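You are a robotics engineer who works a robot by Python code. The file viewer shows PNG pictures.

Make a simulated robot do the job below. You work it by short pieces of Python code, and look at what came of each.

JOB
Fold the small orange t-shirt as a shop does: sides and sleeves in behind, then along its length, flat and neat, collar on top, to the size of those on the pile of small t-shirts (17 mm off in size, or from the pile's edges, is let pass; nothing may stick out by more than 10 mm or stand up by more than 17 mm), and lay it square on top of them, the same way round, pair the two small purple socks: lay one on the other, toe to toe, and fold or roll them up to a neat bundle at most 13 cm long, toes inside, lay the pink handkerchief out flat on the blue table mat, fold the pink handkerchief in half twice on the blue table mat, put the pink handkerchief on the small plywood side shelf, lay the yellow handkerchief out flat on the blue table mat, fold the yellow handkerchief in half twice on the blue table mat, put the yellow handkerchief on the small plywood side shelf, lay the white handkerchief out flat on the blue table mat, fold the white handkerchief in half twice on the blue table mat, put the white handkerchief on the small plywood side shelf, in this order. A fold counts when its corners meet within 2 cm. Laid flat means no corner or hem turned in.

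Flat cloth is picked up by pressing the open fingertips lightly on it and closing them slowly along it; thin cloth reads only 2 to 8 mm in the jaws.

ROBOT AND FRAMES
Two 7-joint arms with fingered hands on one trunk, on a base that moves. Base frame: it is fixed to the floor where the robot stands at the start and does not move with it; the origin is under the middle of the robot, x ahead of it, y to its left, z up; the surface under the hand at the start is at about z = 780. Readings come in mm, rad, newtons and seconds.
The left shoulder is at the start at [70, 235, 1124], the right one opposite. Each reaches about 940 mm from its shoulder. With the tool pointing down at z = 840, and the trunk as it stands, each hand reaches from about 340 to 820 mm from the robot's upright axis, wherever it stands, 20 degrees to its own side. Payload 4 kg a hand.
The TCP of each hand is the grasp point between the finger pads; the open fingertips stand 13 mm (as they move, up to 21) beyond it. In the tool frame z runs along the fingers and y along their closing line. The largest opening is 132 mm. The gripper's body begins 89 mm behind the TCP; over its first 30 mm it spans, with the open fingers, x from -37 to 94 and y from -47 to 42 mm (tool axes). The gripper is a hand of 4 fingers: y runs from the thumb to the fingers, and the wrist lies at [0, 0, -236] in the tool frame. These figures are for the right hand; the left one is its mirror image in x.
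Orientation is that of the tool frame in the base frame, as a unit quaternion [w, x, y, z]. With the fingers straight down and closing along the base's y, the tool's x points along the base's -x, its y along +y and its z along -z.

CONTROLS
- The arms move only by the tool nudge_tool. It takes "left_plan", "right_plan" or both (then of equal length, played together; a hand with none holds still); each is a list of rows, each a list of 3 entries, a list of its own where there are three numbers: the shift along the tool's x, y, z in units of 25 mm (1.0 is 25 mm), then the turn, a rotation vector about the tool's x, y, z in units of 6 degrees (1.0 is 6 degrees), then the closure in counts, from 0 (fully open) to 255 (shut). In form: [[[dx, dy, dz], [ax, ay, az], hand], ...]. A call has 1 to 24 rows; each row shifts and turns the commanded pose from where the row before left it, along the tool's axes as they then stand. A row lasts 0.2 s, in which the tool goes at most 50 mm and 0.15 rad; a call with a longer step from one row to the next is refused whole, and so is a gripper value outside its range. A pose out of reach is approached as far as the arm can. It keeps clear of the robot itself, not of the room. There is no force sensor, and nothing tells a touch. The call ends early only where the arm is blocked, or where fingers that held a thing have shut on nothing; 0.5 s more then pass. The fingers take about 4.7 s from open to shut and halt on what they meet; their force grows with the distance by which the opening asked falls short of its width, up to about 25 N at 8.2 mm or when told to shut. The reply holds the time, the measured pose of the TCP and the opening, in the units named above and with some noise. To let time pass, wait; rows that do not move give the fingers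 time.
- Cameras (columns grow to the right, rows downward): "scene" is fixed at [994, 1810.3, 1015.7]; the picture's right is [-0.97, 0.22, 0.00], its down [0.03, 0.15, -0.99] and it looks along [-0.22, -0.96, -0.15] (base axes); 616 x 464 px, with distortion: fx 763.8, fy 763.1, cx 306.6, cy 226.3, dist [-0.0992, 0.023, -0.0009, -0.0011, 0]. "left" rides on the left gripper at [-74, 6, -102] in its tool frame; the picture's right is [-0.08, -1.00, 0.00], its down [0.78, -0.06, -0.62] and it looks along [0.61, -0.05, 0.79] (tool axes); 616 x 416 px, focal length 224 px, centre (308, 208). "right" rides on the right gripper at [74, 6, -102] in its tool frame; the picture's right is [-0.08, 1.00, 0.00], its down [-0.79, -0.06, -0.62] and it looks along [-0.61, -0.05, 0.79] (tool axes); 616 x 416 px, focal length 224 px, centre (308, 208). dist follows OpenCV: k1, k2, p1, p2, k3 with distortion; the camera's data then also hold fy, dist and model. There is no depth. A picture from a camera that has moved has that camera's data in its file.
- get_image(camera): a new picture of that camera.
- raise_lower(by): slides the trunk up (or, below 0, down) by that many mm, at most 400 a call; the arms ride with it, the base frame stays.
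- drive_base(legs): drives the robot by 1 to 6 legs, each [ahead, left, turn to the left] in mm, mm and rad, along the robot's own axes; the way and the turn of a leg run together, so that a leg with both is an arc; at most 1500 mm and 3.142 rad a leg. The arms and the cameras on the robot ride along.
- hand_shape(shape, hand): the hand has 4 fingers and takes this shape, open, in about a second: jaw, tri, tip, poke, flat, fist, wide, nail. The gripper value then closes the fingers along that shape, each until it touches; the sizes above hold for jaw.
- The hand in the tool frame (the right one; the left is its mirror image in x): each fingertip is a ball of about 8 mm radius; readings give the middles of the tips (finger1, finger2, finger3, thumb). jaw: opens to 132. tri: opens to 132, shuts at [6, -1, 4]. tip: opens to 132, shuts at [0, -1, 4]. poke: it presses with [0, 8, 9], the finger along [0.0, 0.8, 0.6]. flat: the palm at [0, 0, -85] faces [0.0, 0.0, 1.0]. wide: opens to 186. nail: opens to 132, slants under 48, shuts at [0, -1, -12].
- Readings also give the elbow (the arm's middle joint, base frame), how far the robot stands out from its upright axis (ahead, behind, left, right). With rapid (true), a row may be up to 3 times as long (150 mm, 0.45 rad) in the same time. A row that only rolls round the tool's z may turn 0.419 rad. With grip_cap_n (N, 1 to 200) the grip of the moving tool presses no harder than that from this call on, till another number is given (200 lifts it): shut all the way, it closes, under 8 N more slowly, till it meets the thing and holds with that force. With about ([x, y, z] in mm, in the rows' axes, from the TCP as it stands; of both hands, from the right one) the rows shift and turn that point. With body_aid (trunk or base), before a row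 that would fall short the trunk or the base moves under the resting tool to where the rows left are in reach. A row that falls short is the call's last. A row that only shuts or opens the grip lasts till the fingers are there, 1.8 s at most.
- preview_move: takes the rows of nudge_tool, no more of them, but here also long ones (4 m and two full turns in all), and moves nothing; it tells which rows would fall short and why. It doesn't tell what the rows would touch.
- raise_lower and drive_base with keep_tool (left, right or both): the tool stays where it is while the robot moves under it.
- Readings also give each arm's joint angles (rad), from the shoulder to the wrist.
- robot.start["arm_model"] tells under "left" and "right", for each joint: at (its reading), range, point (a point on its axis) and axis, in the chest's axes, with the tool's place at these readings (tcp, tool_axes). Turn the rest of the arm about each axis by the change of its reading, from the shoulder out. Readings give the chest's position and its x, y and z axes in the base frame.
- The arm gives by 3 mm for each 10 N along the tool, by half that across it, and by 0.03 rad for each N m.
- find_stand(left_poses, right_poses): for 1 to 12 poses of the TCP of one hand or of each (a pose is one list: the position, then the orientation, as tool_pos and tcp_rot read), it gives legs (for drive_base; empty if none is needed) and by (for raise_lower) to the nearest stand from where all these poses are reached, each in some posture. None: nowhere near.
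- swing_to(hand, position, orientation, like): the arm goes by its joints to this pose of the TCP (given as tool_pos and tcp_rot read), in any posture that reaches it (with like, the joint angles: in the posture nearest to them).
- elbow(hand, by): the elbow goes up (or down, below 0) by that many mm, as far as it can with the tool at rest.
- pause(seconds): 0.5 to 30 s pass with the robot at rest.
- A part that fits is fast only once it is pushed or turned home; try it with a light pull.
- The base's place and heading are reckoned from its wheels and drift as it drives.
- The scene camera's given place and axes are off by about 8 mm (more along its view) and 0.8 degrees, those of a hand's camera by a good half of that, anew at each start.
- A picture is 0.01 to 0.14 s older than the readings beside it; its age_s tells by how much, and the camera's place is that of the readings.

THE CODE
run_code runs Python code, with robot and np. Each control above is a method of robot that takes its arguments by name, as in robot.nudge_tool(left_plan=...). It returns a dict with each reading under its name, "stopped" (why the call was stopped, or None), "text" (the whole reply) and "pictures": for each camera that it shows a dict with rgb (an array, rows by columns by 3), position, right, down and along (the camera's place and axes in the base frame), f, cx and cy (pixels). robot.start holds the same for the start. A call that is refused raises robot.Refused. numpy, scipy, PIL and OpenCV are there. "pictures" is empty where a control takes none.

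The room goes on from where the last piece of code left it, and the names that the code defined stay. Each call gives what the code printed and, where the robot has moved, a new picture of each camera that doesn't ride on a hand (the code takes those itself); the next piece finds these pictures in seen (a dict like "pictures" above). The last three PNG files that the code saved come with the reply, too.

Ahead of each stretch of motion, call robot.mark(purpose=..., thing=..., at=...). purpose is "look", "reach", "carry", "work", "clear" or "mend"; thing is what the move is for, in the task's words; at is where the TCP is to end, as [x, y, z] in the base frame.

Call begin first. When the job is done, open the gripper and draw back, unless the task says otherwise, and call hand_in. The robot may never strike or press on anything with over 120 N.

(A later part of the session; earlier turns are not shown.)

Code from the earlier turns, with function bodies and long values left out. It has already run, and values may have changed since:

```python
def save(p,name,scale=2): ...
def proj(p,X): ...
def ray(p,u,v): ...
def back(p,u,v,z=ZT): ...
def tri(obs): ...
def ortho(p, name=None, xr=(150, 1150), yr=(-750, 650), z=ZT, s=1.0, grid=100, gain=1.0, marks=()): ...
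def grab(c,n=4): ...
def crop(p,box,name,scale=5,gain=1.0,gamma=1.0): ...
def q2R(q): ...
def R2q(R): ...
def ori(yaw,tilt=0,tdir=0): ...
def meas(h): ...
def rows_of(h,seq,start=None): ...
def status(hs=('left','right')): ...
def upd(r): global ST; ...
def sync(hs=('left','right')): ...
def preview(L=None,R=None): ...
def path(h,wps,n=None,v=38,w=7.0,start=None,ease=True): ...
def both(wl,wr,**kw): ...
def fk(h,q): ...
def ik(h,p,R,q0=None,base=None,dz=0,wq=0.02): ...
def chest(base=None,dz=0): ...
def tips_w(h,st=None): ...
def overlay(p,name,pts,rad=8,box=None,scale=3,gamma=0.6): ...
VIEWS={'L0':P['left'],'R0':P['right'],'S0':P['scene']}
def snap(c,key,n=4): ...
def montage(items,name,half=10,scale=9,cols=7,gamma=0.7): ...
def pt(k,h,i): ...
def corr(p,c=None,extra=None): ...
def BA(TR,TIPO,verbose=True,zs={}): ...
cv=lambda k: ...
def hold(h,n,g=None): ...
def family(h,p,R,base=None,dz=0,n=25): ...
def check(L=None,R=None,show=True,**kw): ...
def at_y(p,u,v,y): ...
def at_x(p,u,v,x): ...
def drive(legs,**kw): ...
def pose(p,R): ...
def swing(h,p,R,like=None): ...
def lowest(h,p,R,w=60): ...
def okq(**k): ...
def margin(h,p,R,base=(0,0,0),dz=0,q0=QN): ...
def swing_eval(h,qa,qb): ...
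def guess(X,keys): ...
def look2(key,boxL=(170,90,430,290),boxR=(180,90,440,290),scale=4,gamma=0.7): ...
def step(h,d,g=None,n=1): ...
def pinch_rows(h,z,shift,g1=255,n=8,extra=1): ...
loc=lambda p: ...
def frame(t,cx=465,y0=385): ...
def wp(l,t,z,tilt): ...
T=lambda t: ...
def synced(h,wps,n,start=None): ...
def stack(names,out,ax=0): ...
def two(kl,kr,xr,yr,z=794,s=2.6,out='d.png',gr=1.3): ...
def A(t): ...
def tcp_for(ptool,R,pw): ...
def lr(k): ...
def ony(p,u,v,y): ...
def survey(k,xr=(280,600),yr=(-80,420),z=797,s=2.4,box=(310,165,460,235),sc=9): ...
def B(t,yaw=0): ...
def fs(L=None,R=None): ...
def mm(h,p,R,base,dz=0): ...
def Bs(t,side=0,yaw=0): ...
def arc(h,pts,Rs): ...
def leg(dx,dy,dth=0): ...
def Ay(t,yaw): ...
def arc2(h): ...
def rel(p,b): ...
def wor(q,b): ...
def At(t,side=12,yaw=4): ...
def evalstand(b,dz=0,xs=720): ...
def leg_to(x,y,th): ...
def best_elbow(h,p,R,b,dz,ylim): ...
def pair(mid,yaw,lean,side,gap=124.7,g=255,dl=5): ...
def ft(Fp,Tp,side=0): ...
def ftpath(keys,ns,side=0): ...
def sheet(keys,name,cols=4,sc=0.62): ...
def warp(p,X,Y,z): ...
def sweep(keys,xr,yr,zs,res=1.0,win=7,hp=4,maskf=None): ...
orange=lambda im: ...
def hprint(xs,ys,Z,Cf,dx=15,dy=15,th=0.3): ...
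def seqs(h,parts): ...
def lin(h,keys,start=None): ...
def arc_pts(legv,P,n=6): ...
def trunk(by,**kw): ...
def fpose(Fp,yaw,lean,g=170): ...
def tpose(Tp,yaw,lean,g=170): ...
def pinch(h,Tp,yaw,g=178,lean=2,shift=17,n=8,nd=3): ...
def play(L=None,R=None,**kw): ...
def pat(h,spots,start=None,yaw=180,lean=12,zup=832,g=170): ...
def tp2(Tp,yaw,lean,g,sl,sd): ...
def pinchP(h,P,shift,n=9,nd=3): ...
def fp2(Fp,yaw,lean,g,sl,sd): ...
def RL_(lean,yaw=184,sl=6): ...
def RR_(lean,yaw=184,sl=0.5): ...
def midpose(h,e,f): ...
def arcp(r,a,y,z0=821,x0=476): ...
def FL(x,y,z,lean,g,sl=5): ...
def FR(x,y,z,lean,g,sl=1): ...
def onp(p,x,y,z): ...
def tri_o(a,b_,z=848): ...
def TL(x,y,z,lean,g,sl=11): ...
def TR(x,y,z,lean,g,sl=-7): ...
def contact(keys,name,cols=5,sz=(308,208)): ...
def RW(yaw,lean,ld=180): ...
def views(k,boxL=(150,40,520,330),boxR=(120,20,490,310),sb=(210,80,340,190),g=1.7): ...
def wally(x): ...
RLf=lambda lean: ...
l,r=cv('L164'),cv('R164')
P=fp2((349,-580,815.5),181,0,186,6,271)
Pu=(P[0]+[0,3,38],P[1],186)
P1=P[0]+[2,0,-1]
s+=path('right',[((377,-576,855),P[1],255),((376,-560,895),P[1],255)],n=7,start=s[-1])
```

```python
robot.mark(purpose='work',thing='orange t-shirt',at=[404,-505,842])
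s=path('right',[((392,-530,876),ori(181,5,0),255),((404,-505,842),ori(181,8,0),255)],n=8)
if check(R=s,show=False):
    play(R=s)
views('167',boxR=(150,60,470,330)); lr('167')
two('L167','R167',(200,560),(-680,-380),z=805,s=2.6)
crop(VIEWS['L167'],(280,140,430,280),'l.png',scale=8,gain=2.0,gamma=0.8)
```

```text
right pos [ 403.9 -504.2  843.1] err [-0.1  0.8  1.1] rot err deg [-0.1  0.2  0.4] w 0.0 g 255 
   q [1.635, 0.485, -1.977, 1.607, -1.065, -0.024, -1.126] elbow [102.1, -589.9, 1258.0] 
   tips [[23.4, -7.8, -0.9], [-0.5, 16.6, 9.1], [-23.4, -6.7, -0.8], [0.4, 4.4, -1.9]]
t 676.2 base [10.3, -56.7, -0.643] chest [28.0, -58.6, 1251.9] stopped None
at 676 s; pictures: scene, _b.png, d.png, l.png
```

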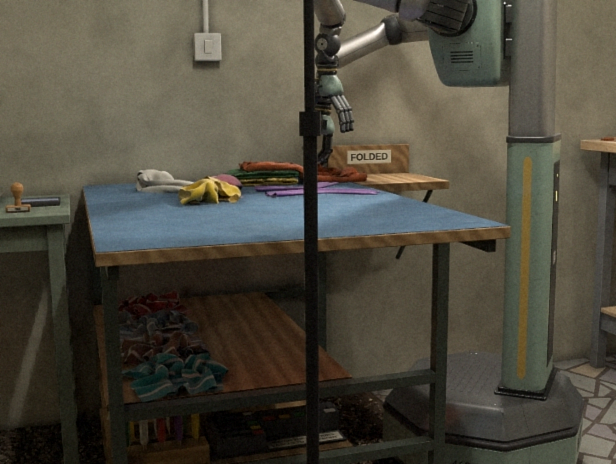

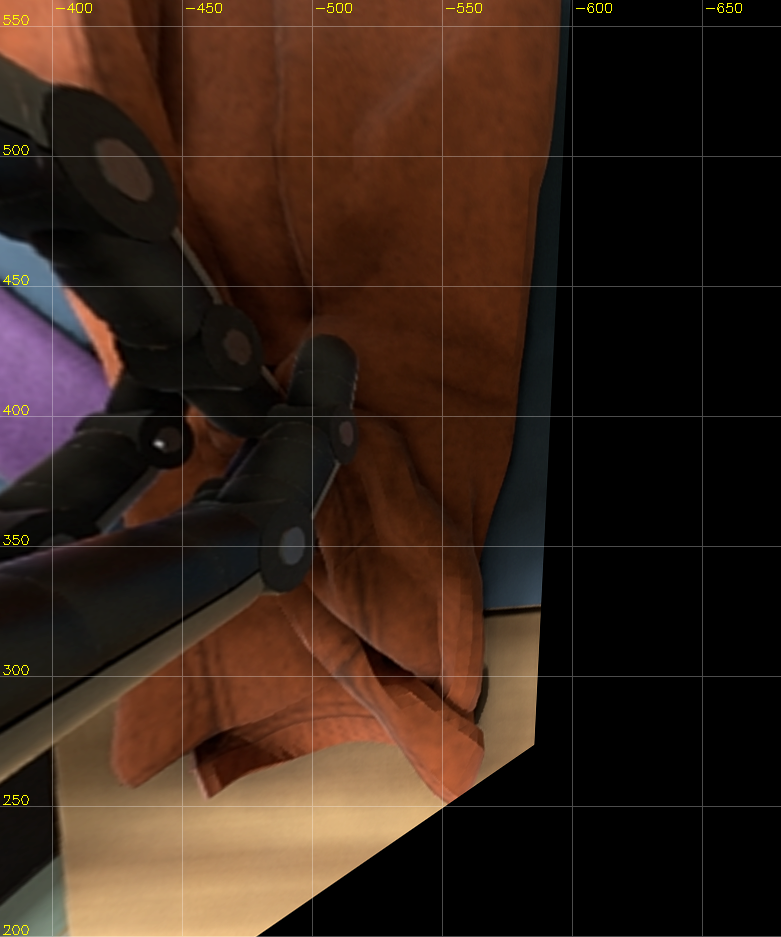

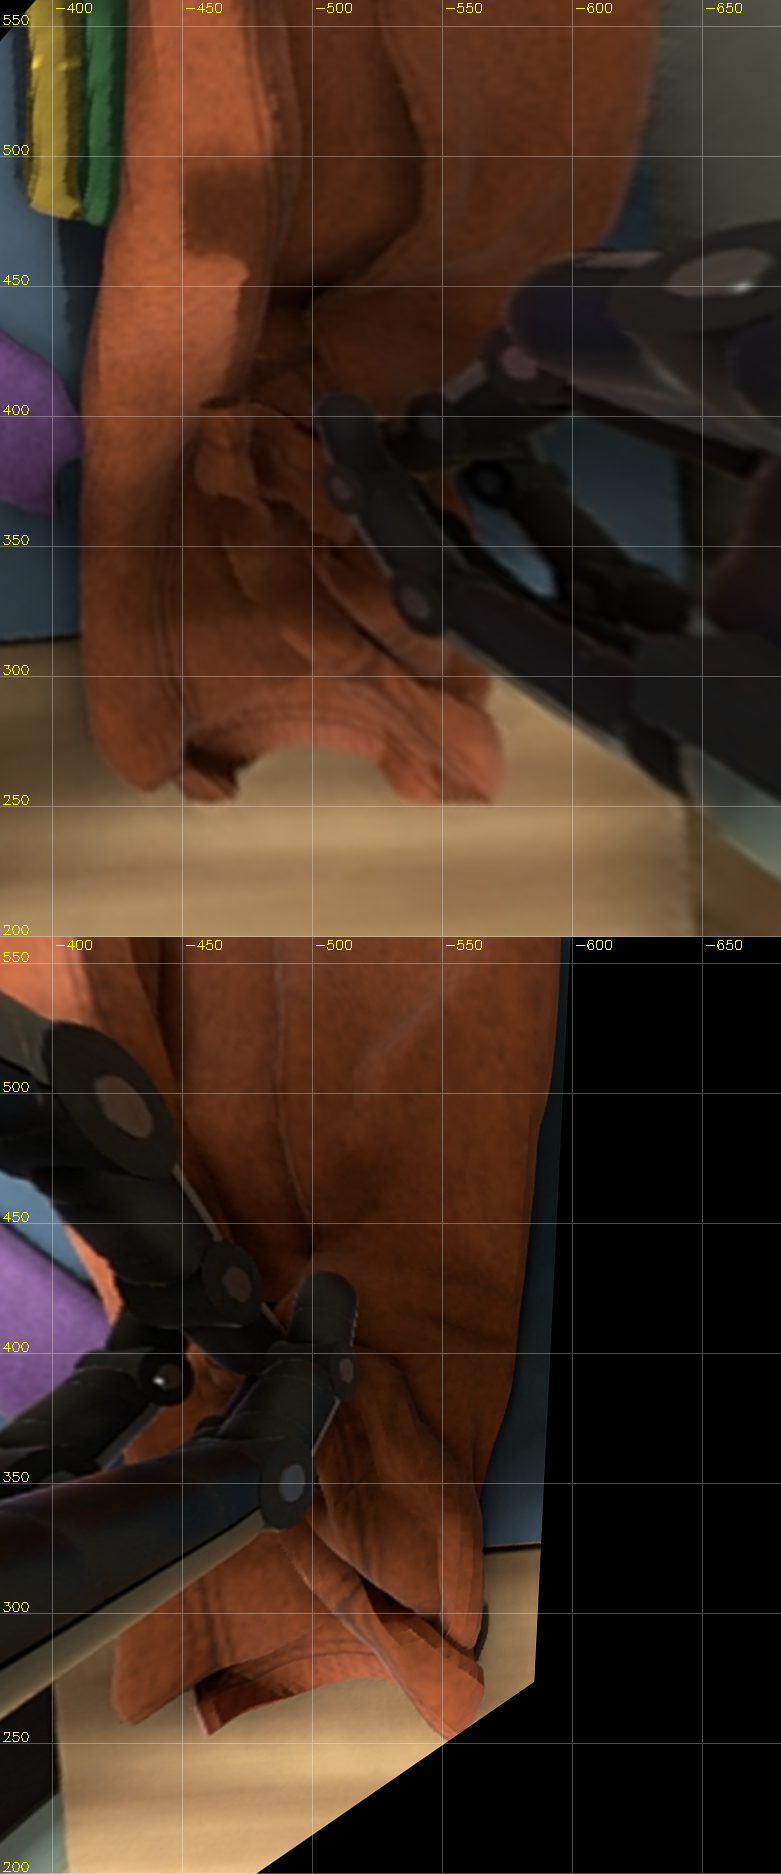

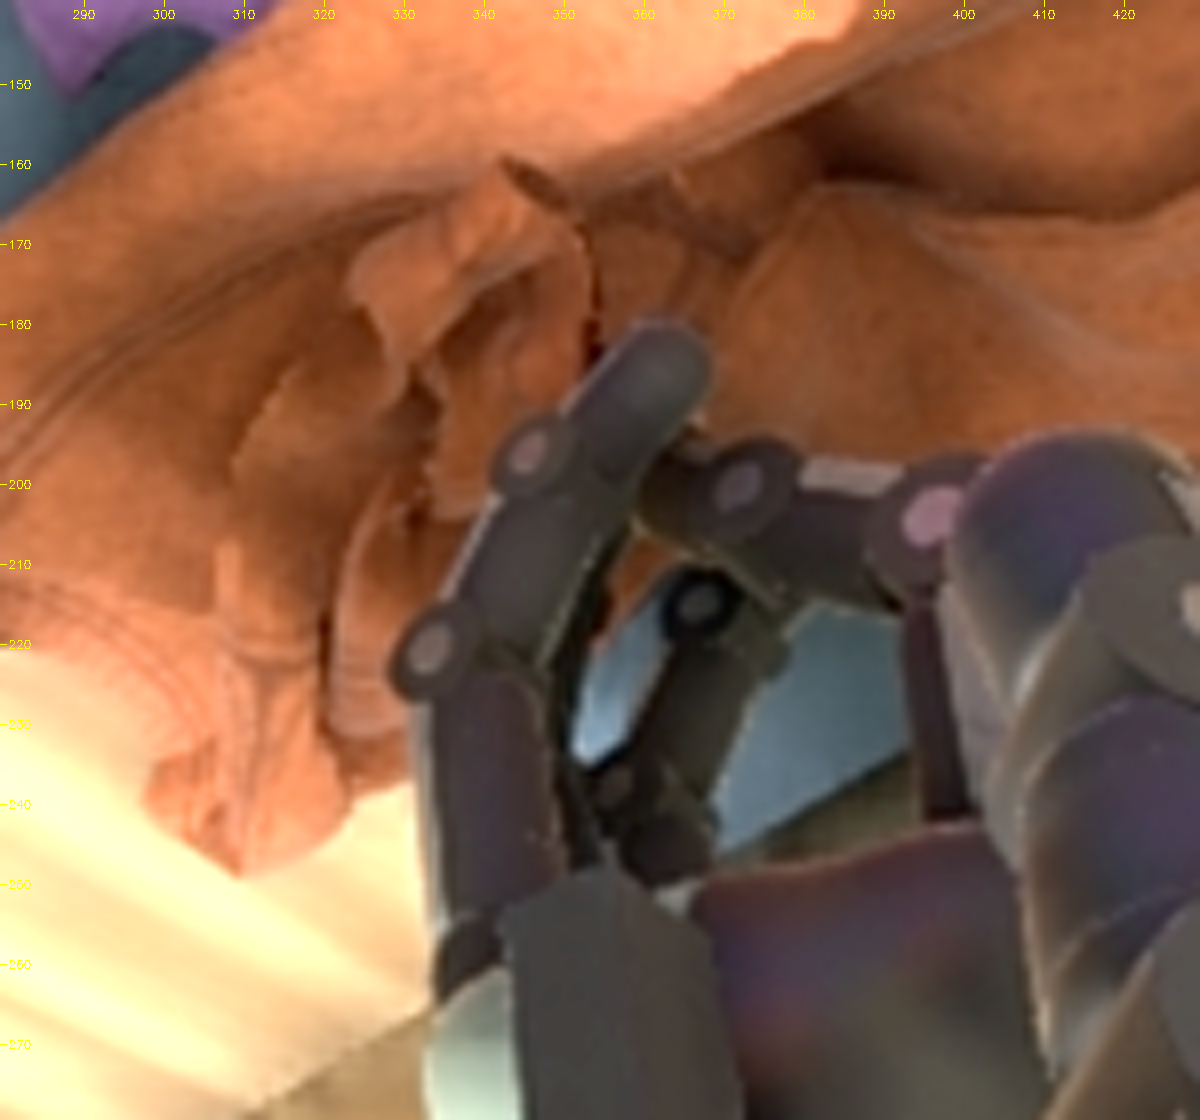

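```python
robot.mark(purpose='work',thing='orange t-shirt',at=[398,-523,826])
R=ori(181,4,0); p1=np.array([398,-523,826.])
s=path('right',[(p1,R,255)],n=4)
if check(R=s,show=False): play(R=s)
robot.mark(purpose='clear',thing='orange t-shirt',at=[370,-540,905])
s=[(p1,R,195)]+lin('right',[(p1+[-2,0,14],R,175,2),((370,-540,905),ori(181,4,270),110,6)],start=(p1,R,195))
if check(R=s,show=False): play(R=s)
views('168',boxR=(150,60,470,330))
two('L168','R168',(200,560),(-680,-380),z=805,s=2.6)
crop(VIEWS['L168'],(240,120,440,280),'l.png',scale=6,gain=2.0,gamma=0.8)
crop(VIEWS['S168'],(225,150,380,195),'s.png',scale=8,gamma=0.6)
```

```text
right pos [ 398.1 -522.1  826.9] err [0.1 0.9 0.9] rot err deg [-0.1 -0.3  0.4] w 0.0 g 255 
   q [1.616, 0.456, -2.004, 1.504, -1.084, 0.031, -1.185] elbow [111.0, -584.9, 1251.0] 
   tips [[23.4, -7.8, -0.9], [-0.5, 16.6, 9.1], [-23.4, -6.7, -0.8], [0.4, 4.4, -1.9]]
t 677.6 base [10.3, -56.7, -0.643] chest [27.9, -58.7, 1251.9] stopped None
right pos [ 370.3 -539.5  906.5] err [0.3 0.5 1.5] rot err deg [-0.1  0.   0.1] w 72.8 g 110.0 
   q [1.81, 0.48, -2.03, 1.627, -1.239, 0.124, -1.11] elbow [98.1, -586.1, 1310.9] 
   tips [[23.2, 44.3, 5.3], [-0.4, 44.4, 5.1], [-22.3, 43.6, 5.4], [0.1, -46.1, 4.0]]
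t 680.5 base [10.3, -56.7, -0.643] chest [27.9, -58.4, 1250.3] stopped None
at 681 s; pictures: scene, d.png, l.png, s.png
```

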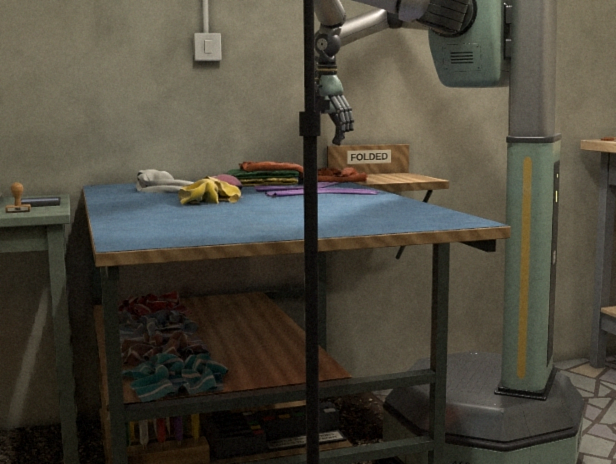

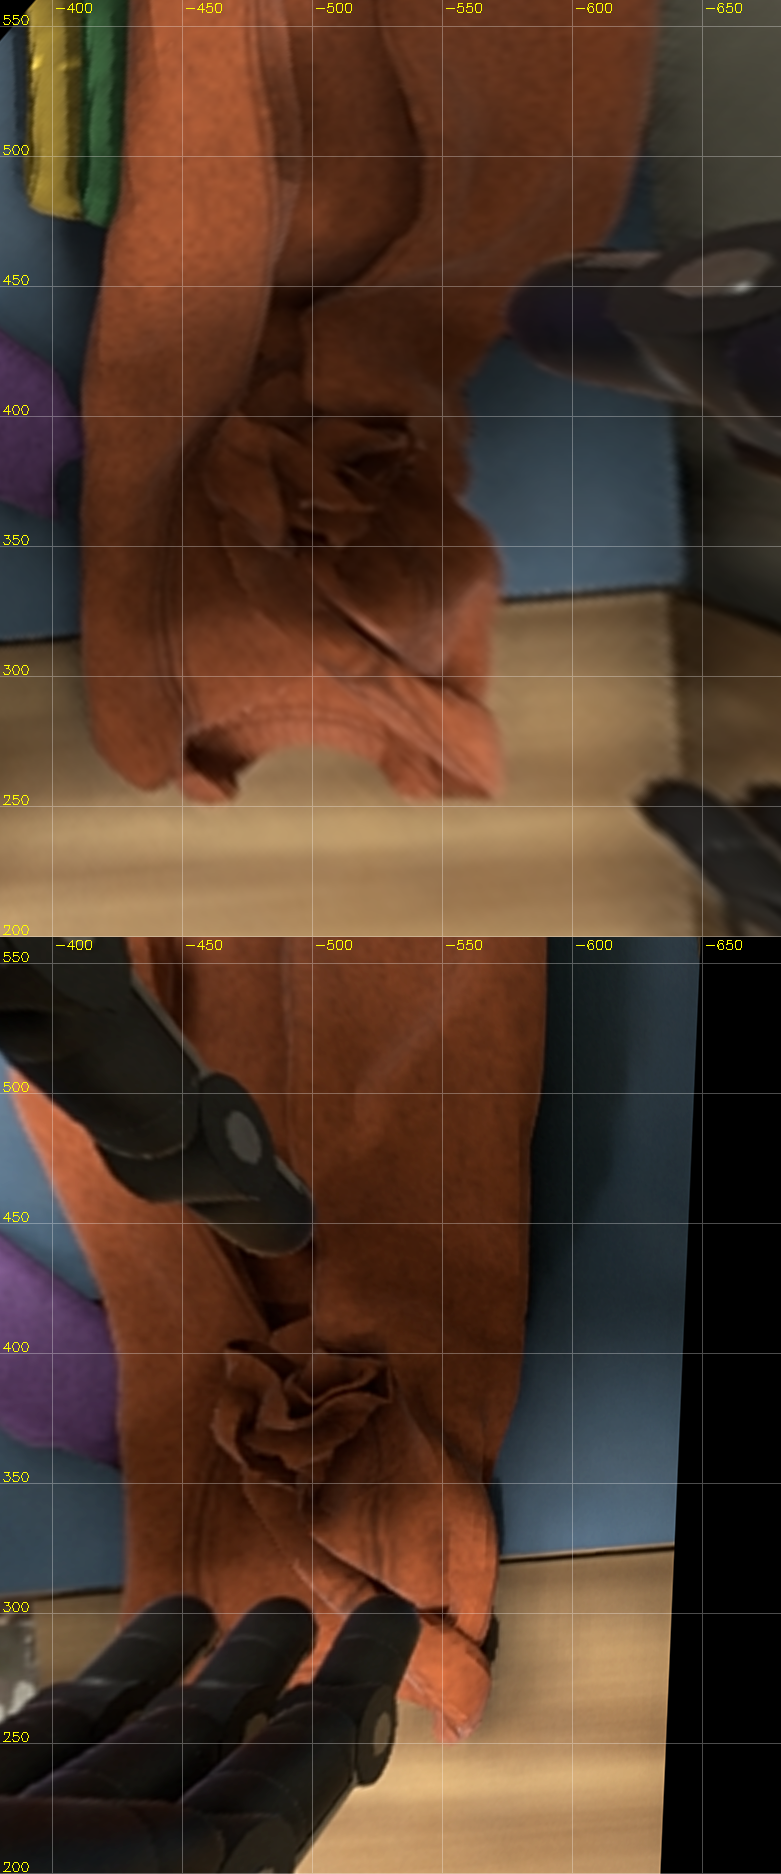

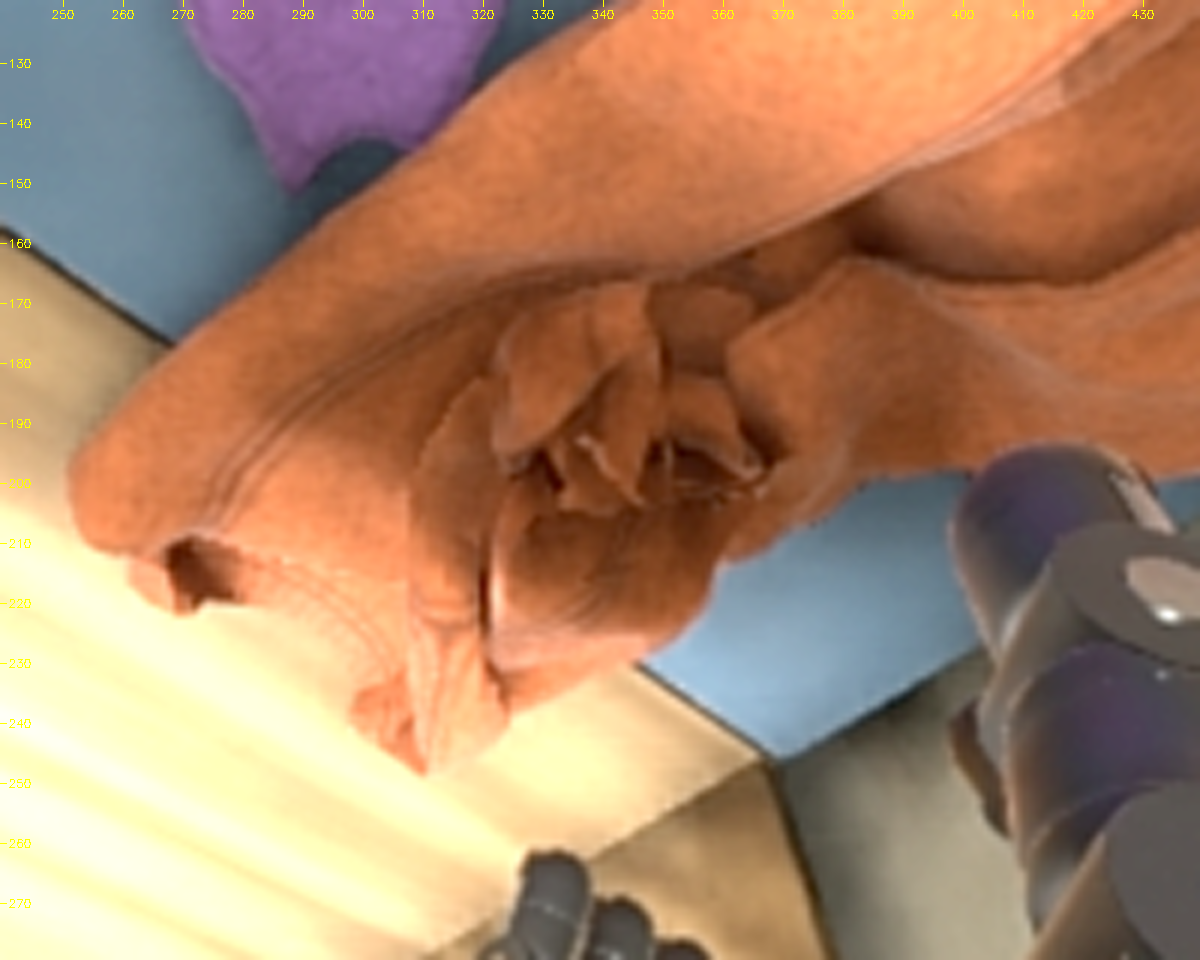

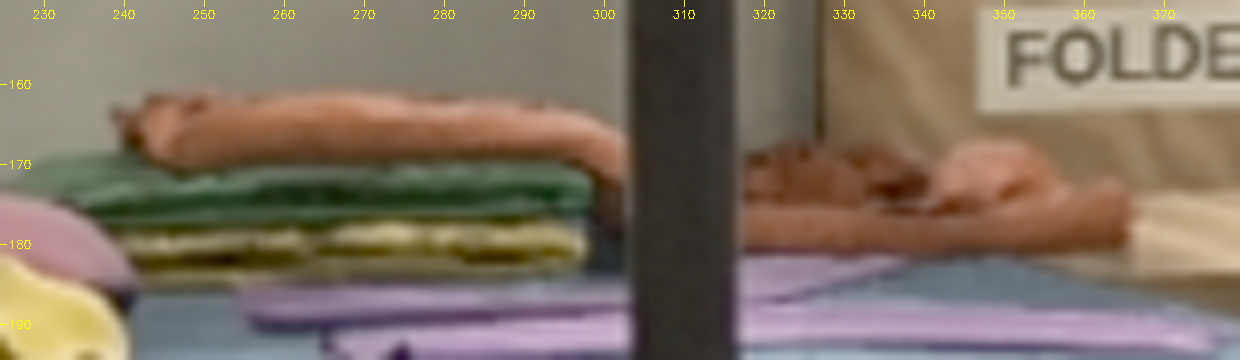

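```python
import linecache
keys=[k for k in linecache.cache if k.startswith('code')]
keys.sort(key=lambda k:int(k[4:]))
print(len(keys),keys[:3],keys[-3:])
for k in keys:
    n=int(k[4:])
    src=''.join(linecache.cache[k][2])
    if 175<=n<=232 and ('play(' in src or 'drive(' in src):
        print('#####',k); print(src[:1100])
```

```text
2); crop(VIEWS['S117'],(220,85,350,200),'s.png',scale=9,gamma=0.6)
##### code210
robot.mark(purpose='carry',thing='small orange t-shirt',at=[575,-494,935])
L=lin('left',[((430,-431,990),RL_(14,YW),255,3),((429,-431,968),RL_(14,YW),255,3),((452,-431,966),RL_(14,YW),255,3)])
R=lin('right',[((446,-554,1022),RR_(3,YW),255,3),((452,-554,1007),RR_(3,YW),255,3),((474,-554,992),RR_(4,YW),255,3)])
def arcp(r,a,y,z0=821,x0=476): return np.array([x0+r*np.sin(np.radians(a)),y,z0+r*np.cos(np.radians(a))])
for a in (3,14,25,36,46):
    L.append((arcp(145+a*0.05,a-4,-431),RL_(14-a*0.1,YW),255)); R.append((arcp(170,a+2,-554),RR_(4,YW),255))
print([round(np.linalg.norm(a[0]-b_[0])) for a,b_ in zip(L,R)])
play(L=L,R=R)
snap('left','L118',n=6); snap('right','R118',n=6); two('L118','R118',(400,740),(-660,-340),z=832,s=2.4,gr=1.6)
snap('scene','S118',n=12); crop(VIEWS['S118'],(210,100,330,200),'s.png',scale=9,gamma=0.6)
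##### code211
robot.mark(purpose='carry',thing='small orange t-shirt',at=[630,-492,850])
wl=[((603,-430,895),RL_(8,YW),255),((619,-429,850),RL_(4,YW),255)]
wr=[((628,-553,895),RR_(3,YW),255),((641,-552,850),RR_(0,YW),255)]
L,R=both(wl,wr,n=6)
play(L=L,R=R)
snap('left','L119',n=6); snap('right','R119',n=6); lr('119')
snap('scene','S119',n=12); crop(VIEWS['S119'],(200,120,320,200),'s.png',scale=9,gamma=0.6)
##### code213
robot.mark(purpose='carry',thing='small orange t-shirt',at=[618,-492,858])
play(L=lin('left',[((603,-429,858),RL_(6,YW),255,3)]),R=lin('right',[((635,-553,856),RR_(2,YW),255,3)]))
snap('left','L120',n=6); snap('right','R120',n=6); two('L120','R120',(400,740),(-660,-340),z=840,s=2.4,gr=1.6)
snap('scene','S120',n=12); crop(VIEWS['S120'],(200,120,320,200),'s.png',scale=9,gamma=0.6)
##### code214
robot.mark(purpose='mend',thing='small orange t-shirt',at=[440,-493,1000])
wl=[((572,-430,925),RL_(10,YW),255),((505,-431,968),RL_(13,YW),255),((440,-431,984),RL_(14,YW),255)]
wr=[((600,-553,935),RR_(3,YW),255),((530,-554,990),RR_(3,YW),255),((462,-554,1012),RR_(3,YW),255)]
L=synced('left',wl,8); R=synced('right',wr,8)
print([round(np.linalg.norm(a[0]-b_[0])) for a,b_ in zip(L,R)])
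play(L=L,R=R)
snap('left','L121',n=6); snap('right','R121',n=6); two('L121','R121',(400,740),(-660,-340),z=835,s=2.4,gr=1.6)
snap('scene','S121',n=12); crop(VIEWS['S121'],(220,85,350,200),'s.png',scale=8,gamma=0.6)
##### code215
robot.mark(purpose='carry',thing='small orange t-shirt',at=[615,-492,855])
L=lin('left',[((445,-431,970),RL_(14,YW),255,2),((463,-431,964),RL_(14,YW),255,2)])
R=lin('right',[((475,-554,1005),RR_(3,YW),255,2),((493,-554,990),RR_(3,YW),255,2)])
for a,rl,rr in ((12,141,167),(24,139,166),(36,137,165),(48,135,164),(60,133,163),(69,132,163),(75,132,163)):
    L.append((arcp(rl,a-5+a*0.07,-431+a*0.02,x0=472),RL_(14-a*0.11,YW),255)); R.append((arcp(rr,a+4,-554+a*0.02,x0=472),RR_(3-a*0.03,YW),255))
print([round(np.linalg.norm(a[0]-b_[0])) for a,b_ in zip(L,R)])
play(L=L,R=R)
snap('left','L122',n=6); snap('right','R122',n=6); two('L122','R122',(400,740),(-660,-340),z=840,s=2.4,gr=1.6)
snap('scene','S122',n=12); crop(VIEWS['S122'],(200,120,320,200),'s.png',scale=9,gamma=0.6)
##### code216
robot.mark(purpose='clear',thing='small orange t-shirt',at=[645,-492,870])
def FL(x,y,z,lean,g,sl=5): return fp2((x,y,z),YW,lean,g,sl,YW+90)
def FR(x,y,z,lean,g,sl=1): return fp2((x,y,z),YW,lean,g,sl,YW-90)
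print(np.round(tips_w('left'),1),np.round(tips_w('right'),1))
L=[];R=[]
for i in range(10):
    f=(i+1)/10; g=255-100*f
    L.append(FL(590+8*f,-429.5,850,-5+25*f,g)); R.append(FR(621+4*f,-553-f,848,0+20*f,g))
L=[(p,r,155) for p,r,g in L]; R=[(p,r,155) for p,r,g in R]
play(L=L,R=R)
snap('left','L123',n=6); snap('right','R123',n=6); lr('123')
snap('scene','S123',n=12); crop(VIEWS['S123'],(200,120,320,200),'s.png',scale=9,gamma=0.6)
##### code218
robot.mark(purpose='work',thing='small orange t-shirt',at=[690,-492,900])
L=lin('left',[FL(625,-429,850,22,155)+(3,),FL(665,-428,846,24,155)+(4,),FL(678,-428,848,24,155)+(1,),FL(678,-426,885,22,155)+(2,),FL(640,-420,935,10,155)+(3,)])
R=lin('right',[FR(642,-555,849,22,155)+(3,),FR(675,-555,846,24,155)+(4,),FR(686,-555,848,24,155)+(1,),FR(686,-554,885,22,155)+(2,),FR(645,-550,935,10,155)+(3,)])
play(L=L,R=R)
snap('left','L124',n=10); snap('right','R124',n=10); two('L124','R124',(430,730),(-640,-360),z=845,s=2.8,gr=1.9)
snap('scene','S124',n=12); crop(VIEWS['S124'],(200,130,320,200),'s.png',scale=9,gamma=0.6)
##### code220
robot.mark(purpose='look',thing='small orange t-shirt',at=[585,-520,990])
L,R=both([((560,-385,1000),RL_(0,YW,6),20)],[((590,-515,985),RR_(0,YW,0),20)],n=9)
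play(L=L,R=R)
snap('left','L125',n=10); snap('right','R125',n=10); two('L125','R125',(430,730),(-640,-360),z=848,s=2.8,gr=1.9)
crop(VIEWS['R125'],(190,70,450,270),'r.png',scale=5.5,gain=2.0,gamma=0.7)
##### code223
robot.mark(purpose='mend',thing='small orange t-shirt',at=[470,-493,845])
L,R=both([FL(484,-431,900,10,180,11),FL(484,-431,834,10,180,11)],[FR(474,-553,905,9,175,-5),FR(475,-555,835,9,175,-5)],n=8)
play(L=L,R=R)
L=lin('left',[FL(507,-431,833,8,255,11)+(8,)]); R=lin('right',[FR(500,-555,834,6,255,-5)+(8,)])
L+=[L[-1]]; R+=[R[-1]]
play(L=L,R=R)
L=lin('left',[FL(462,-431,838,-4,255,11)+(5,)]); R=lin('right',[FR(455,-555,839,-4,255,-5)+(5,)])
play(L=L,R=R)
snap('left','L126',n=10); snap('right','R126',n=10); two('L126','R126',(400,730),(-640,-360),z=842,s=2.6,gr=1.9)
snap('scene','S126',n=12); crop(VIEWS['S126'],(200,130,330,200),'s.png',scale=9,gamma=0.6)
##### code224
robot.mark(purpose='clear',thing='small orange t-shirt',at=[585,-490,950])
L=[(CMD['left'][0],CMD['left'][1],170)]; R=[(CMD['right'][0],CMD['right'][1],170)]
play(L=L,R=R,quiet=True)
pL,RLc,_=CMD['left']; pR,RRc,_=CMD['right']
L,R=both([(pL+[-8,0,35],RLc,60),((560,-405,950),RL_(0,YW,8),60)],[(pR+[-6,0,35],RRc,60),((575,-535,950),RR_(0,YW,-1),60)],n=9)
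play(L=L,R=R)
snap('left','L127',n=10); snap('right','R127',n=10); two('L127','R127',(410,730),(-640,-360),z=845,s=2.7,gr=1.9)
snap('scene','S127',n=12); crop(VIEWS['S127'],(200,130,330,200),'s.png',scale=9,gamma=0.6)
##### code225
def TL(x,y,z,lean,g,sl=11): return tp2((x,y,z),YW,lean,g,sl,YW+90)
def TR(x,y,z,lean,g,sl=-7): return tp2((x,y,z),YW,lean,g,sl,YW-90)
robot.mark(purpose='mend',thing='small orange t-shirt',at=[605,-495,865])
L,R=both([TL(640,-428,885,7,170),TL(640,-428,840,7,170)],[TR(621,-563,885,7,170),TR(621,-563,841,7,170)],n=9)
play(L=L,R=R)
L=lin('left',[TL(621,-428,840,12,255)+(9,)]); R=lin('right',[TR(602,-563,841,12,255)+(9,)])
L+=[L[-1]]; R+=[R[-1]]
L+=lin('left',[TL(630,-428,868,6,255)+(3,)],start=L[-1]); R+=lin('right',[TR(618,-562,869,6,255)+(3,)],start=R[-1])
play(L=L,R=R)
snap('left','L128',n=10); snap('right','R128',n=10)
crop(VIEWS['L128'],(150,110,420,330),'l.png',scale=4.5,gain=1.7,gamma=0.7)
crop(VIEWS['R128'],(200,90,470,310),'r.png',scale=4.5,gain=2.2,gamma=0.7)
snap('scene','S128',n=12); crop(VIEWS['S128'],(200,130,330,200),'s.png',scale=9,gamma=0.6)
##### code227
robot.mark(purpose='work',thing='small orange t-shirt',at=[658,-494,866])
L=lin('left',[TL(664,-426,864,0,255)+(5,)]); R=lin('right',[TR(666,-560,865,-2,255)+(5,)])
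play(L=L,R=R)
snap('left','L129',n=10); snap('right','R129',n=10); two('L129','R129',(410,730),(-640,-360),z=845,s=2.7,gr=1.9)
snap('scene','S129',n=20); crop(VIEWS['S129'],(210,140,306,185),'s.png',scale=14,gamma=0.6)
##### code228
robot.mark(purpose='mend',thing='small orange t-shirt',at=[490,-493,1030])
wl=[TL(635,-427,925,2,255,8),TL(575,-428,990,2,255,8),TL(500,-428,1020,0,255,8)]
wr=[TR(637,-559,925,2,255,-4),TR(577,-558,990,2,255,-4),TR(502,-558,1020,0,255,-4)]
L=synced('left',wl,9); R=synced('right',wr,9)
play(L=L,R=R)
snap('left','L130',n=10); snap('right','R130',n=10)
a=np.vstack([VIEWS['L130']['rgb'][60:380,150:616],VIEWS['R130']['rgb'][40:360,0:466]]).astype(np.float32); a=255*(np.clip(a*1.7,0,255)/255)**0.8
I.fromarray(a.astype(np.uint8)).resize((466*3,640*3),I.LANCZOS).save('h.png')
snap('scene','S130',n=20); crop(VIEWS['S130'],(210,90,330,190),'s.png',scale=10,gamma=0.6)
at 681 s; pictures: none, as the robot has not moved
```

```python
robot.mark(purpose='work',thing='orange t-shirt',at=[300,-500,805])
wl=[((318,-405,900),ori(168,3,270),120),FL(235,-433,835,4,166,4)]
wr=[((345,-545,880),ori(181,12,0),150),FR(316,-543,845,20,166,0)]
L,R=both(wl,wr,n=10)
L+=path('left',[FL(235,-433,787,5,166,4)],n=5,start=L[-1]); R+=path('right',[FR(316,-543,815,20,166,0)],n=5,start=R[-1])
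print(check(L=L,R=R,show=False))
play(L=L,R=R)
R=lin('right',[FR(313,-553,811,20,166,-1)+(2,),FR(308,-567,809,20,166,-2)+(3,),FR(308,-567,809,20,166,-2)+(1,),FR(296,-563,842,14,166,-1)+(3,),FR(250,-558,845,6,166,0)+(3,)])
play(R=R)
views('169',boxR=(150,60,470,330)); lr('169')
two('L169','R169',(200,560),(-680,-380),z=800,s=2.6)
```

```text
True
left pos [ 262.6 -431.7  798.5] err [-3.2  0.2  3.8] rot err deg [ 0.3  0.7 -0.5] w 45.8 g 166 
   q [1.536, -0.298, -1.997, 1.407, -1.171, -0.073, 0.81] elbow [392.9, -209.8, 1224.1] 
   tips [[-23.3, 29.1, 4.3], [-0.1, 30.2, 4.4], [22.6, 30.2, 4.8], [0.1, -32.6, 2.8]]
right pos [ 342.9 -541.9  832.1] err [-0.8  0.6  1.7] rot err deg [-0.3  0.   0.2] w 45.8 g 166 
   q [1.621, 0.834, -2.047, 1.883, -0.801, -0.218, -1.278] elbow [-13.0, -631.0, 1246.9] 
   tips [[22.9, 30.6, 5.0], [0.5, 30.7, 5.6], [-23.0, 30.4, 4.9], [0.1, -33.0, 5.4]]
t 684.0 base [10.3, -56.7, -0.643] chest [25.6, -58.8, 1250.4] stopped None
right pos [ 281.6 -556.6  854.6] err [1.  0.9 1.4] rot err deg [-0.3  0.2  0.3] w 45.8 g 166.0 
   q [1.74, 0.82, -2.075, 1.892, -1.075, -0.052, -1.204] elbow [-9.1, -630.0, 1276.0] 
   tips [[22.9, 30.6, 5.0], [0.5, 30.7, 5.6], [-23.0, 30.4, 4.9], [0.1, -33.0, 5.4]]
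t 687.7 base [10.3, -56.7, -0.643] chest [26.4, -58.2, 1249.9] stopped None
at 688 s; pictures: scene, _a.png, _b.png, d.png
```

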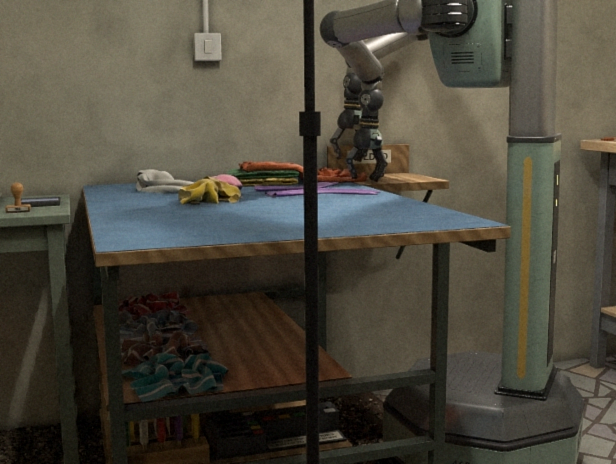

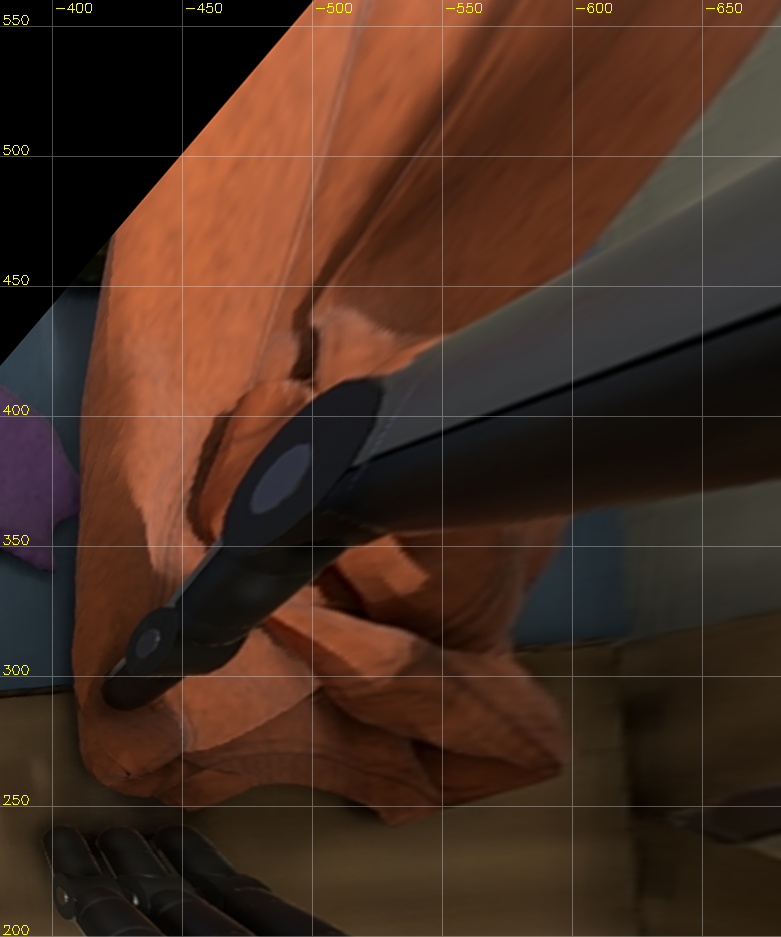

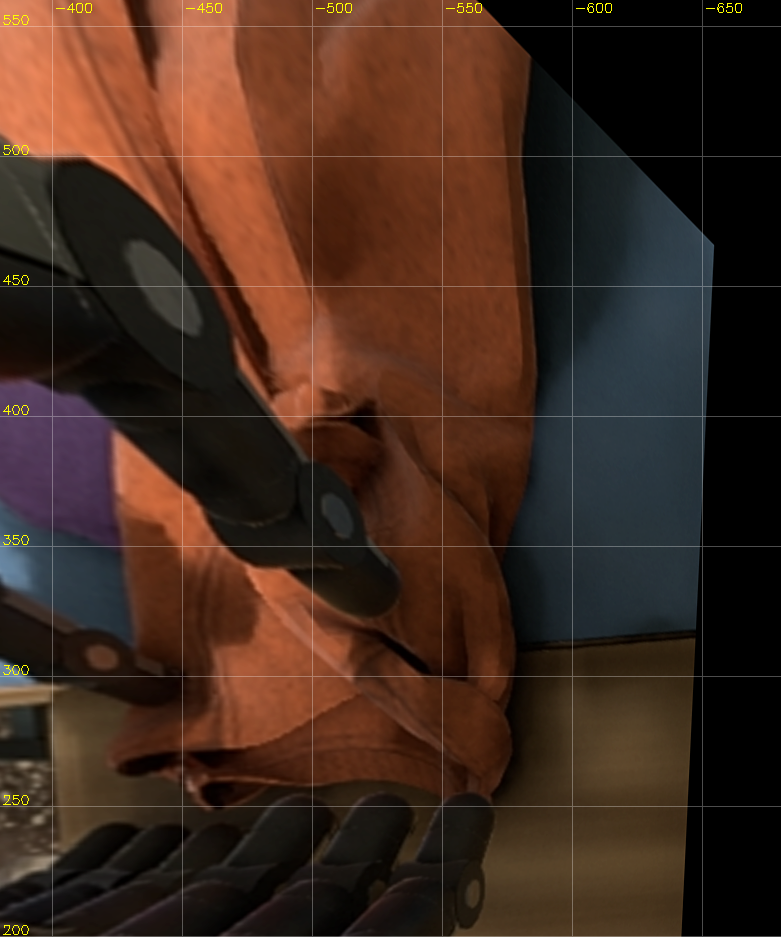

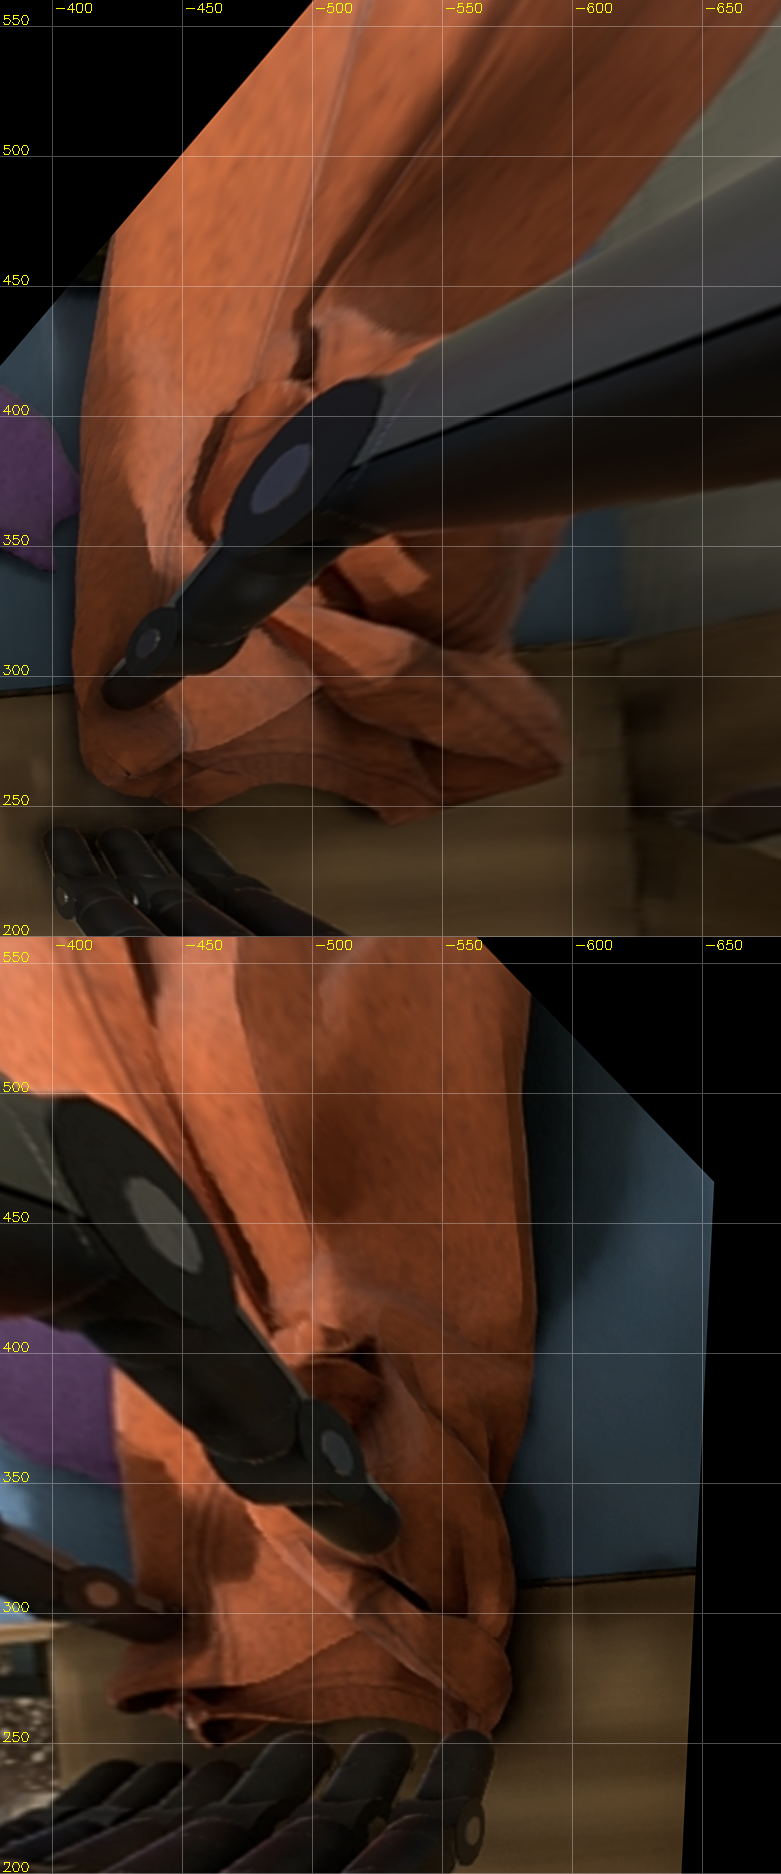

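```python
robot.mark(purpose='reach',thing='orange t-shirt',at=[290,-494,795])
R=path('right',[FR(236,-555,822,6,164,1),FR(236,-555,788,6,164,1)],n=6)
print(check(R=R,show=False)); play(R=R)
print(np.round(tips_w('left'),1)); print(np.round(tips_w('right'),1))
views('170',boxL=(150,80,470,330),boxR=(150,80,470,330)); 
crop(VIEWS['L170'],(170,100,450,300),'l.png',scale=4.5,gain=1.8,gamma=0.7); crop(VIEWS['R170'],(170,100,450,300),'r.png',scale=4.5,gain=2.4,gamma=0.7)
```

```text
True
right pos [ 267.7 -553.8  799.6] err [0.5 0.8 3.3] rot err deg [-0.4  0.3  0.2] w 46.5 g 164 
   q [1.632, 0.815, -2.128, 1.84, -0.958, -0.113, -1.26] elbow [-7.0, -629.9, 1250.0] 
   tips [[22.9, 30.6, 5.0], [0.5, 30.7, 5.6], [-23.0, 30.4, 4.9], [0.1, -33.0, 5.4]]
t 689.4 base [10.3, -56.7, -0.643] chest [25.7, -57.7, 1253.0] stopped None
[[ 234.5 -410.2  791.6]
 [ 235.  -432.4  792. ]
 [ 235.4 -455.   794.1]
 [ 297.6 -431.5  799.3]]
[[ 238.2 -577.2  791.4]
 [ 237.7 -554.8  791. ]
 [ 237.5 -531.3  792. ]
 [ 301.1 -553.2  797.5]]
at 689 s; pictures: scene, s.png, l.png, r.png
```

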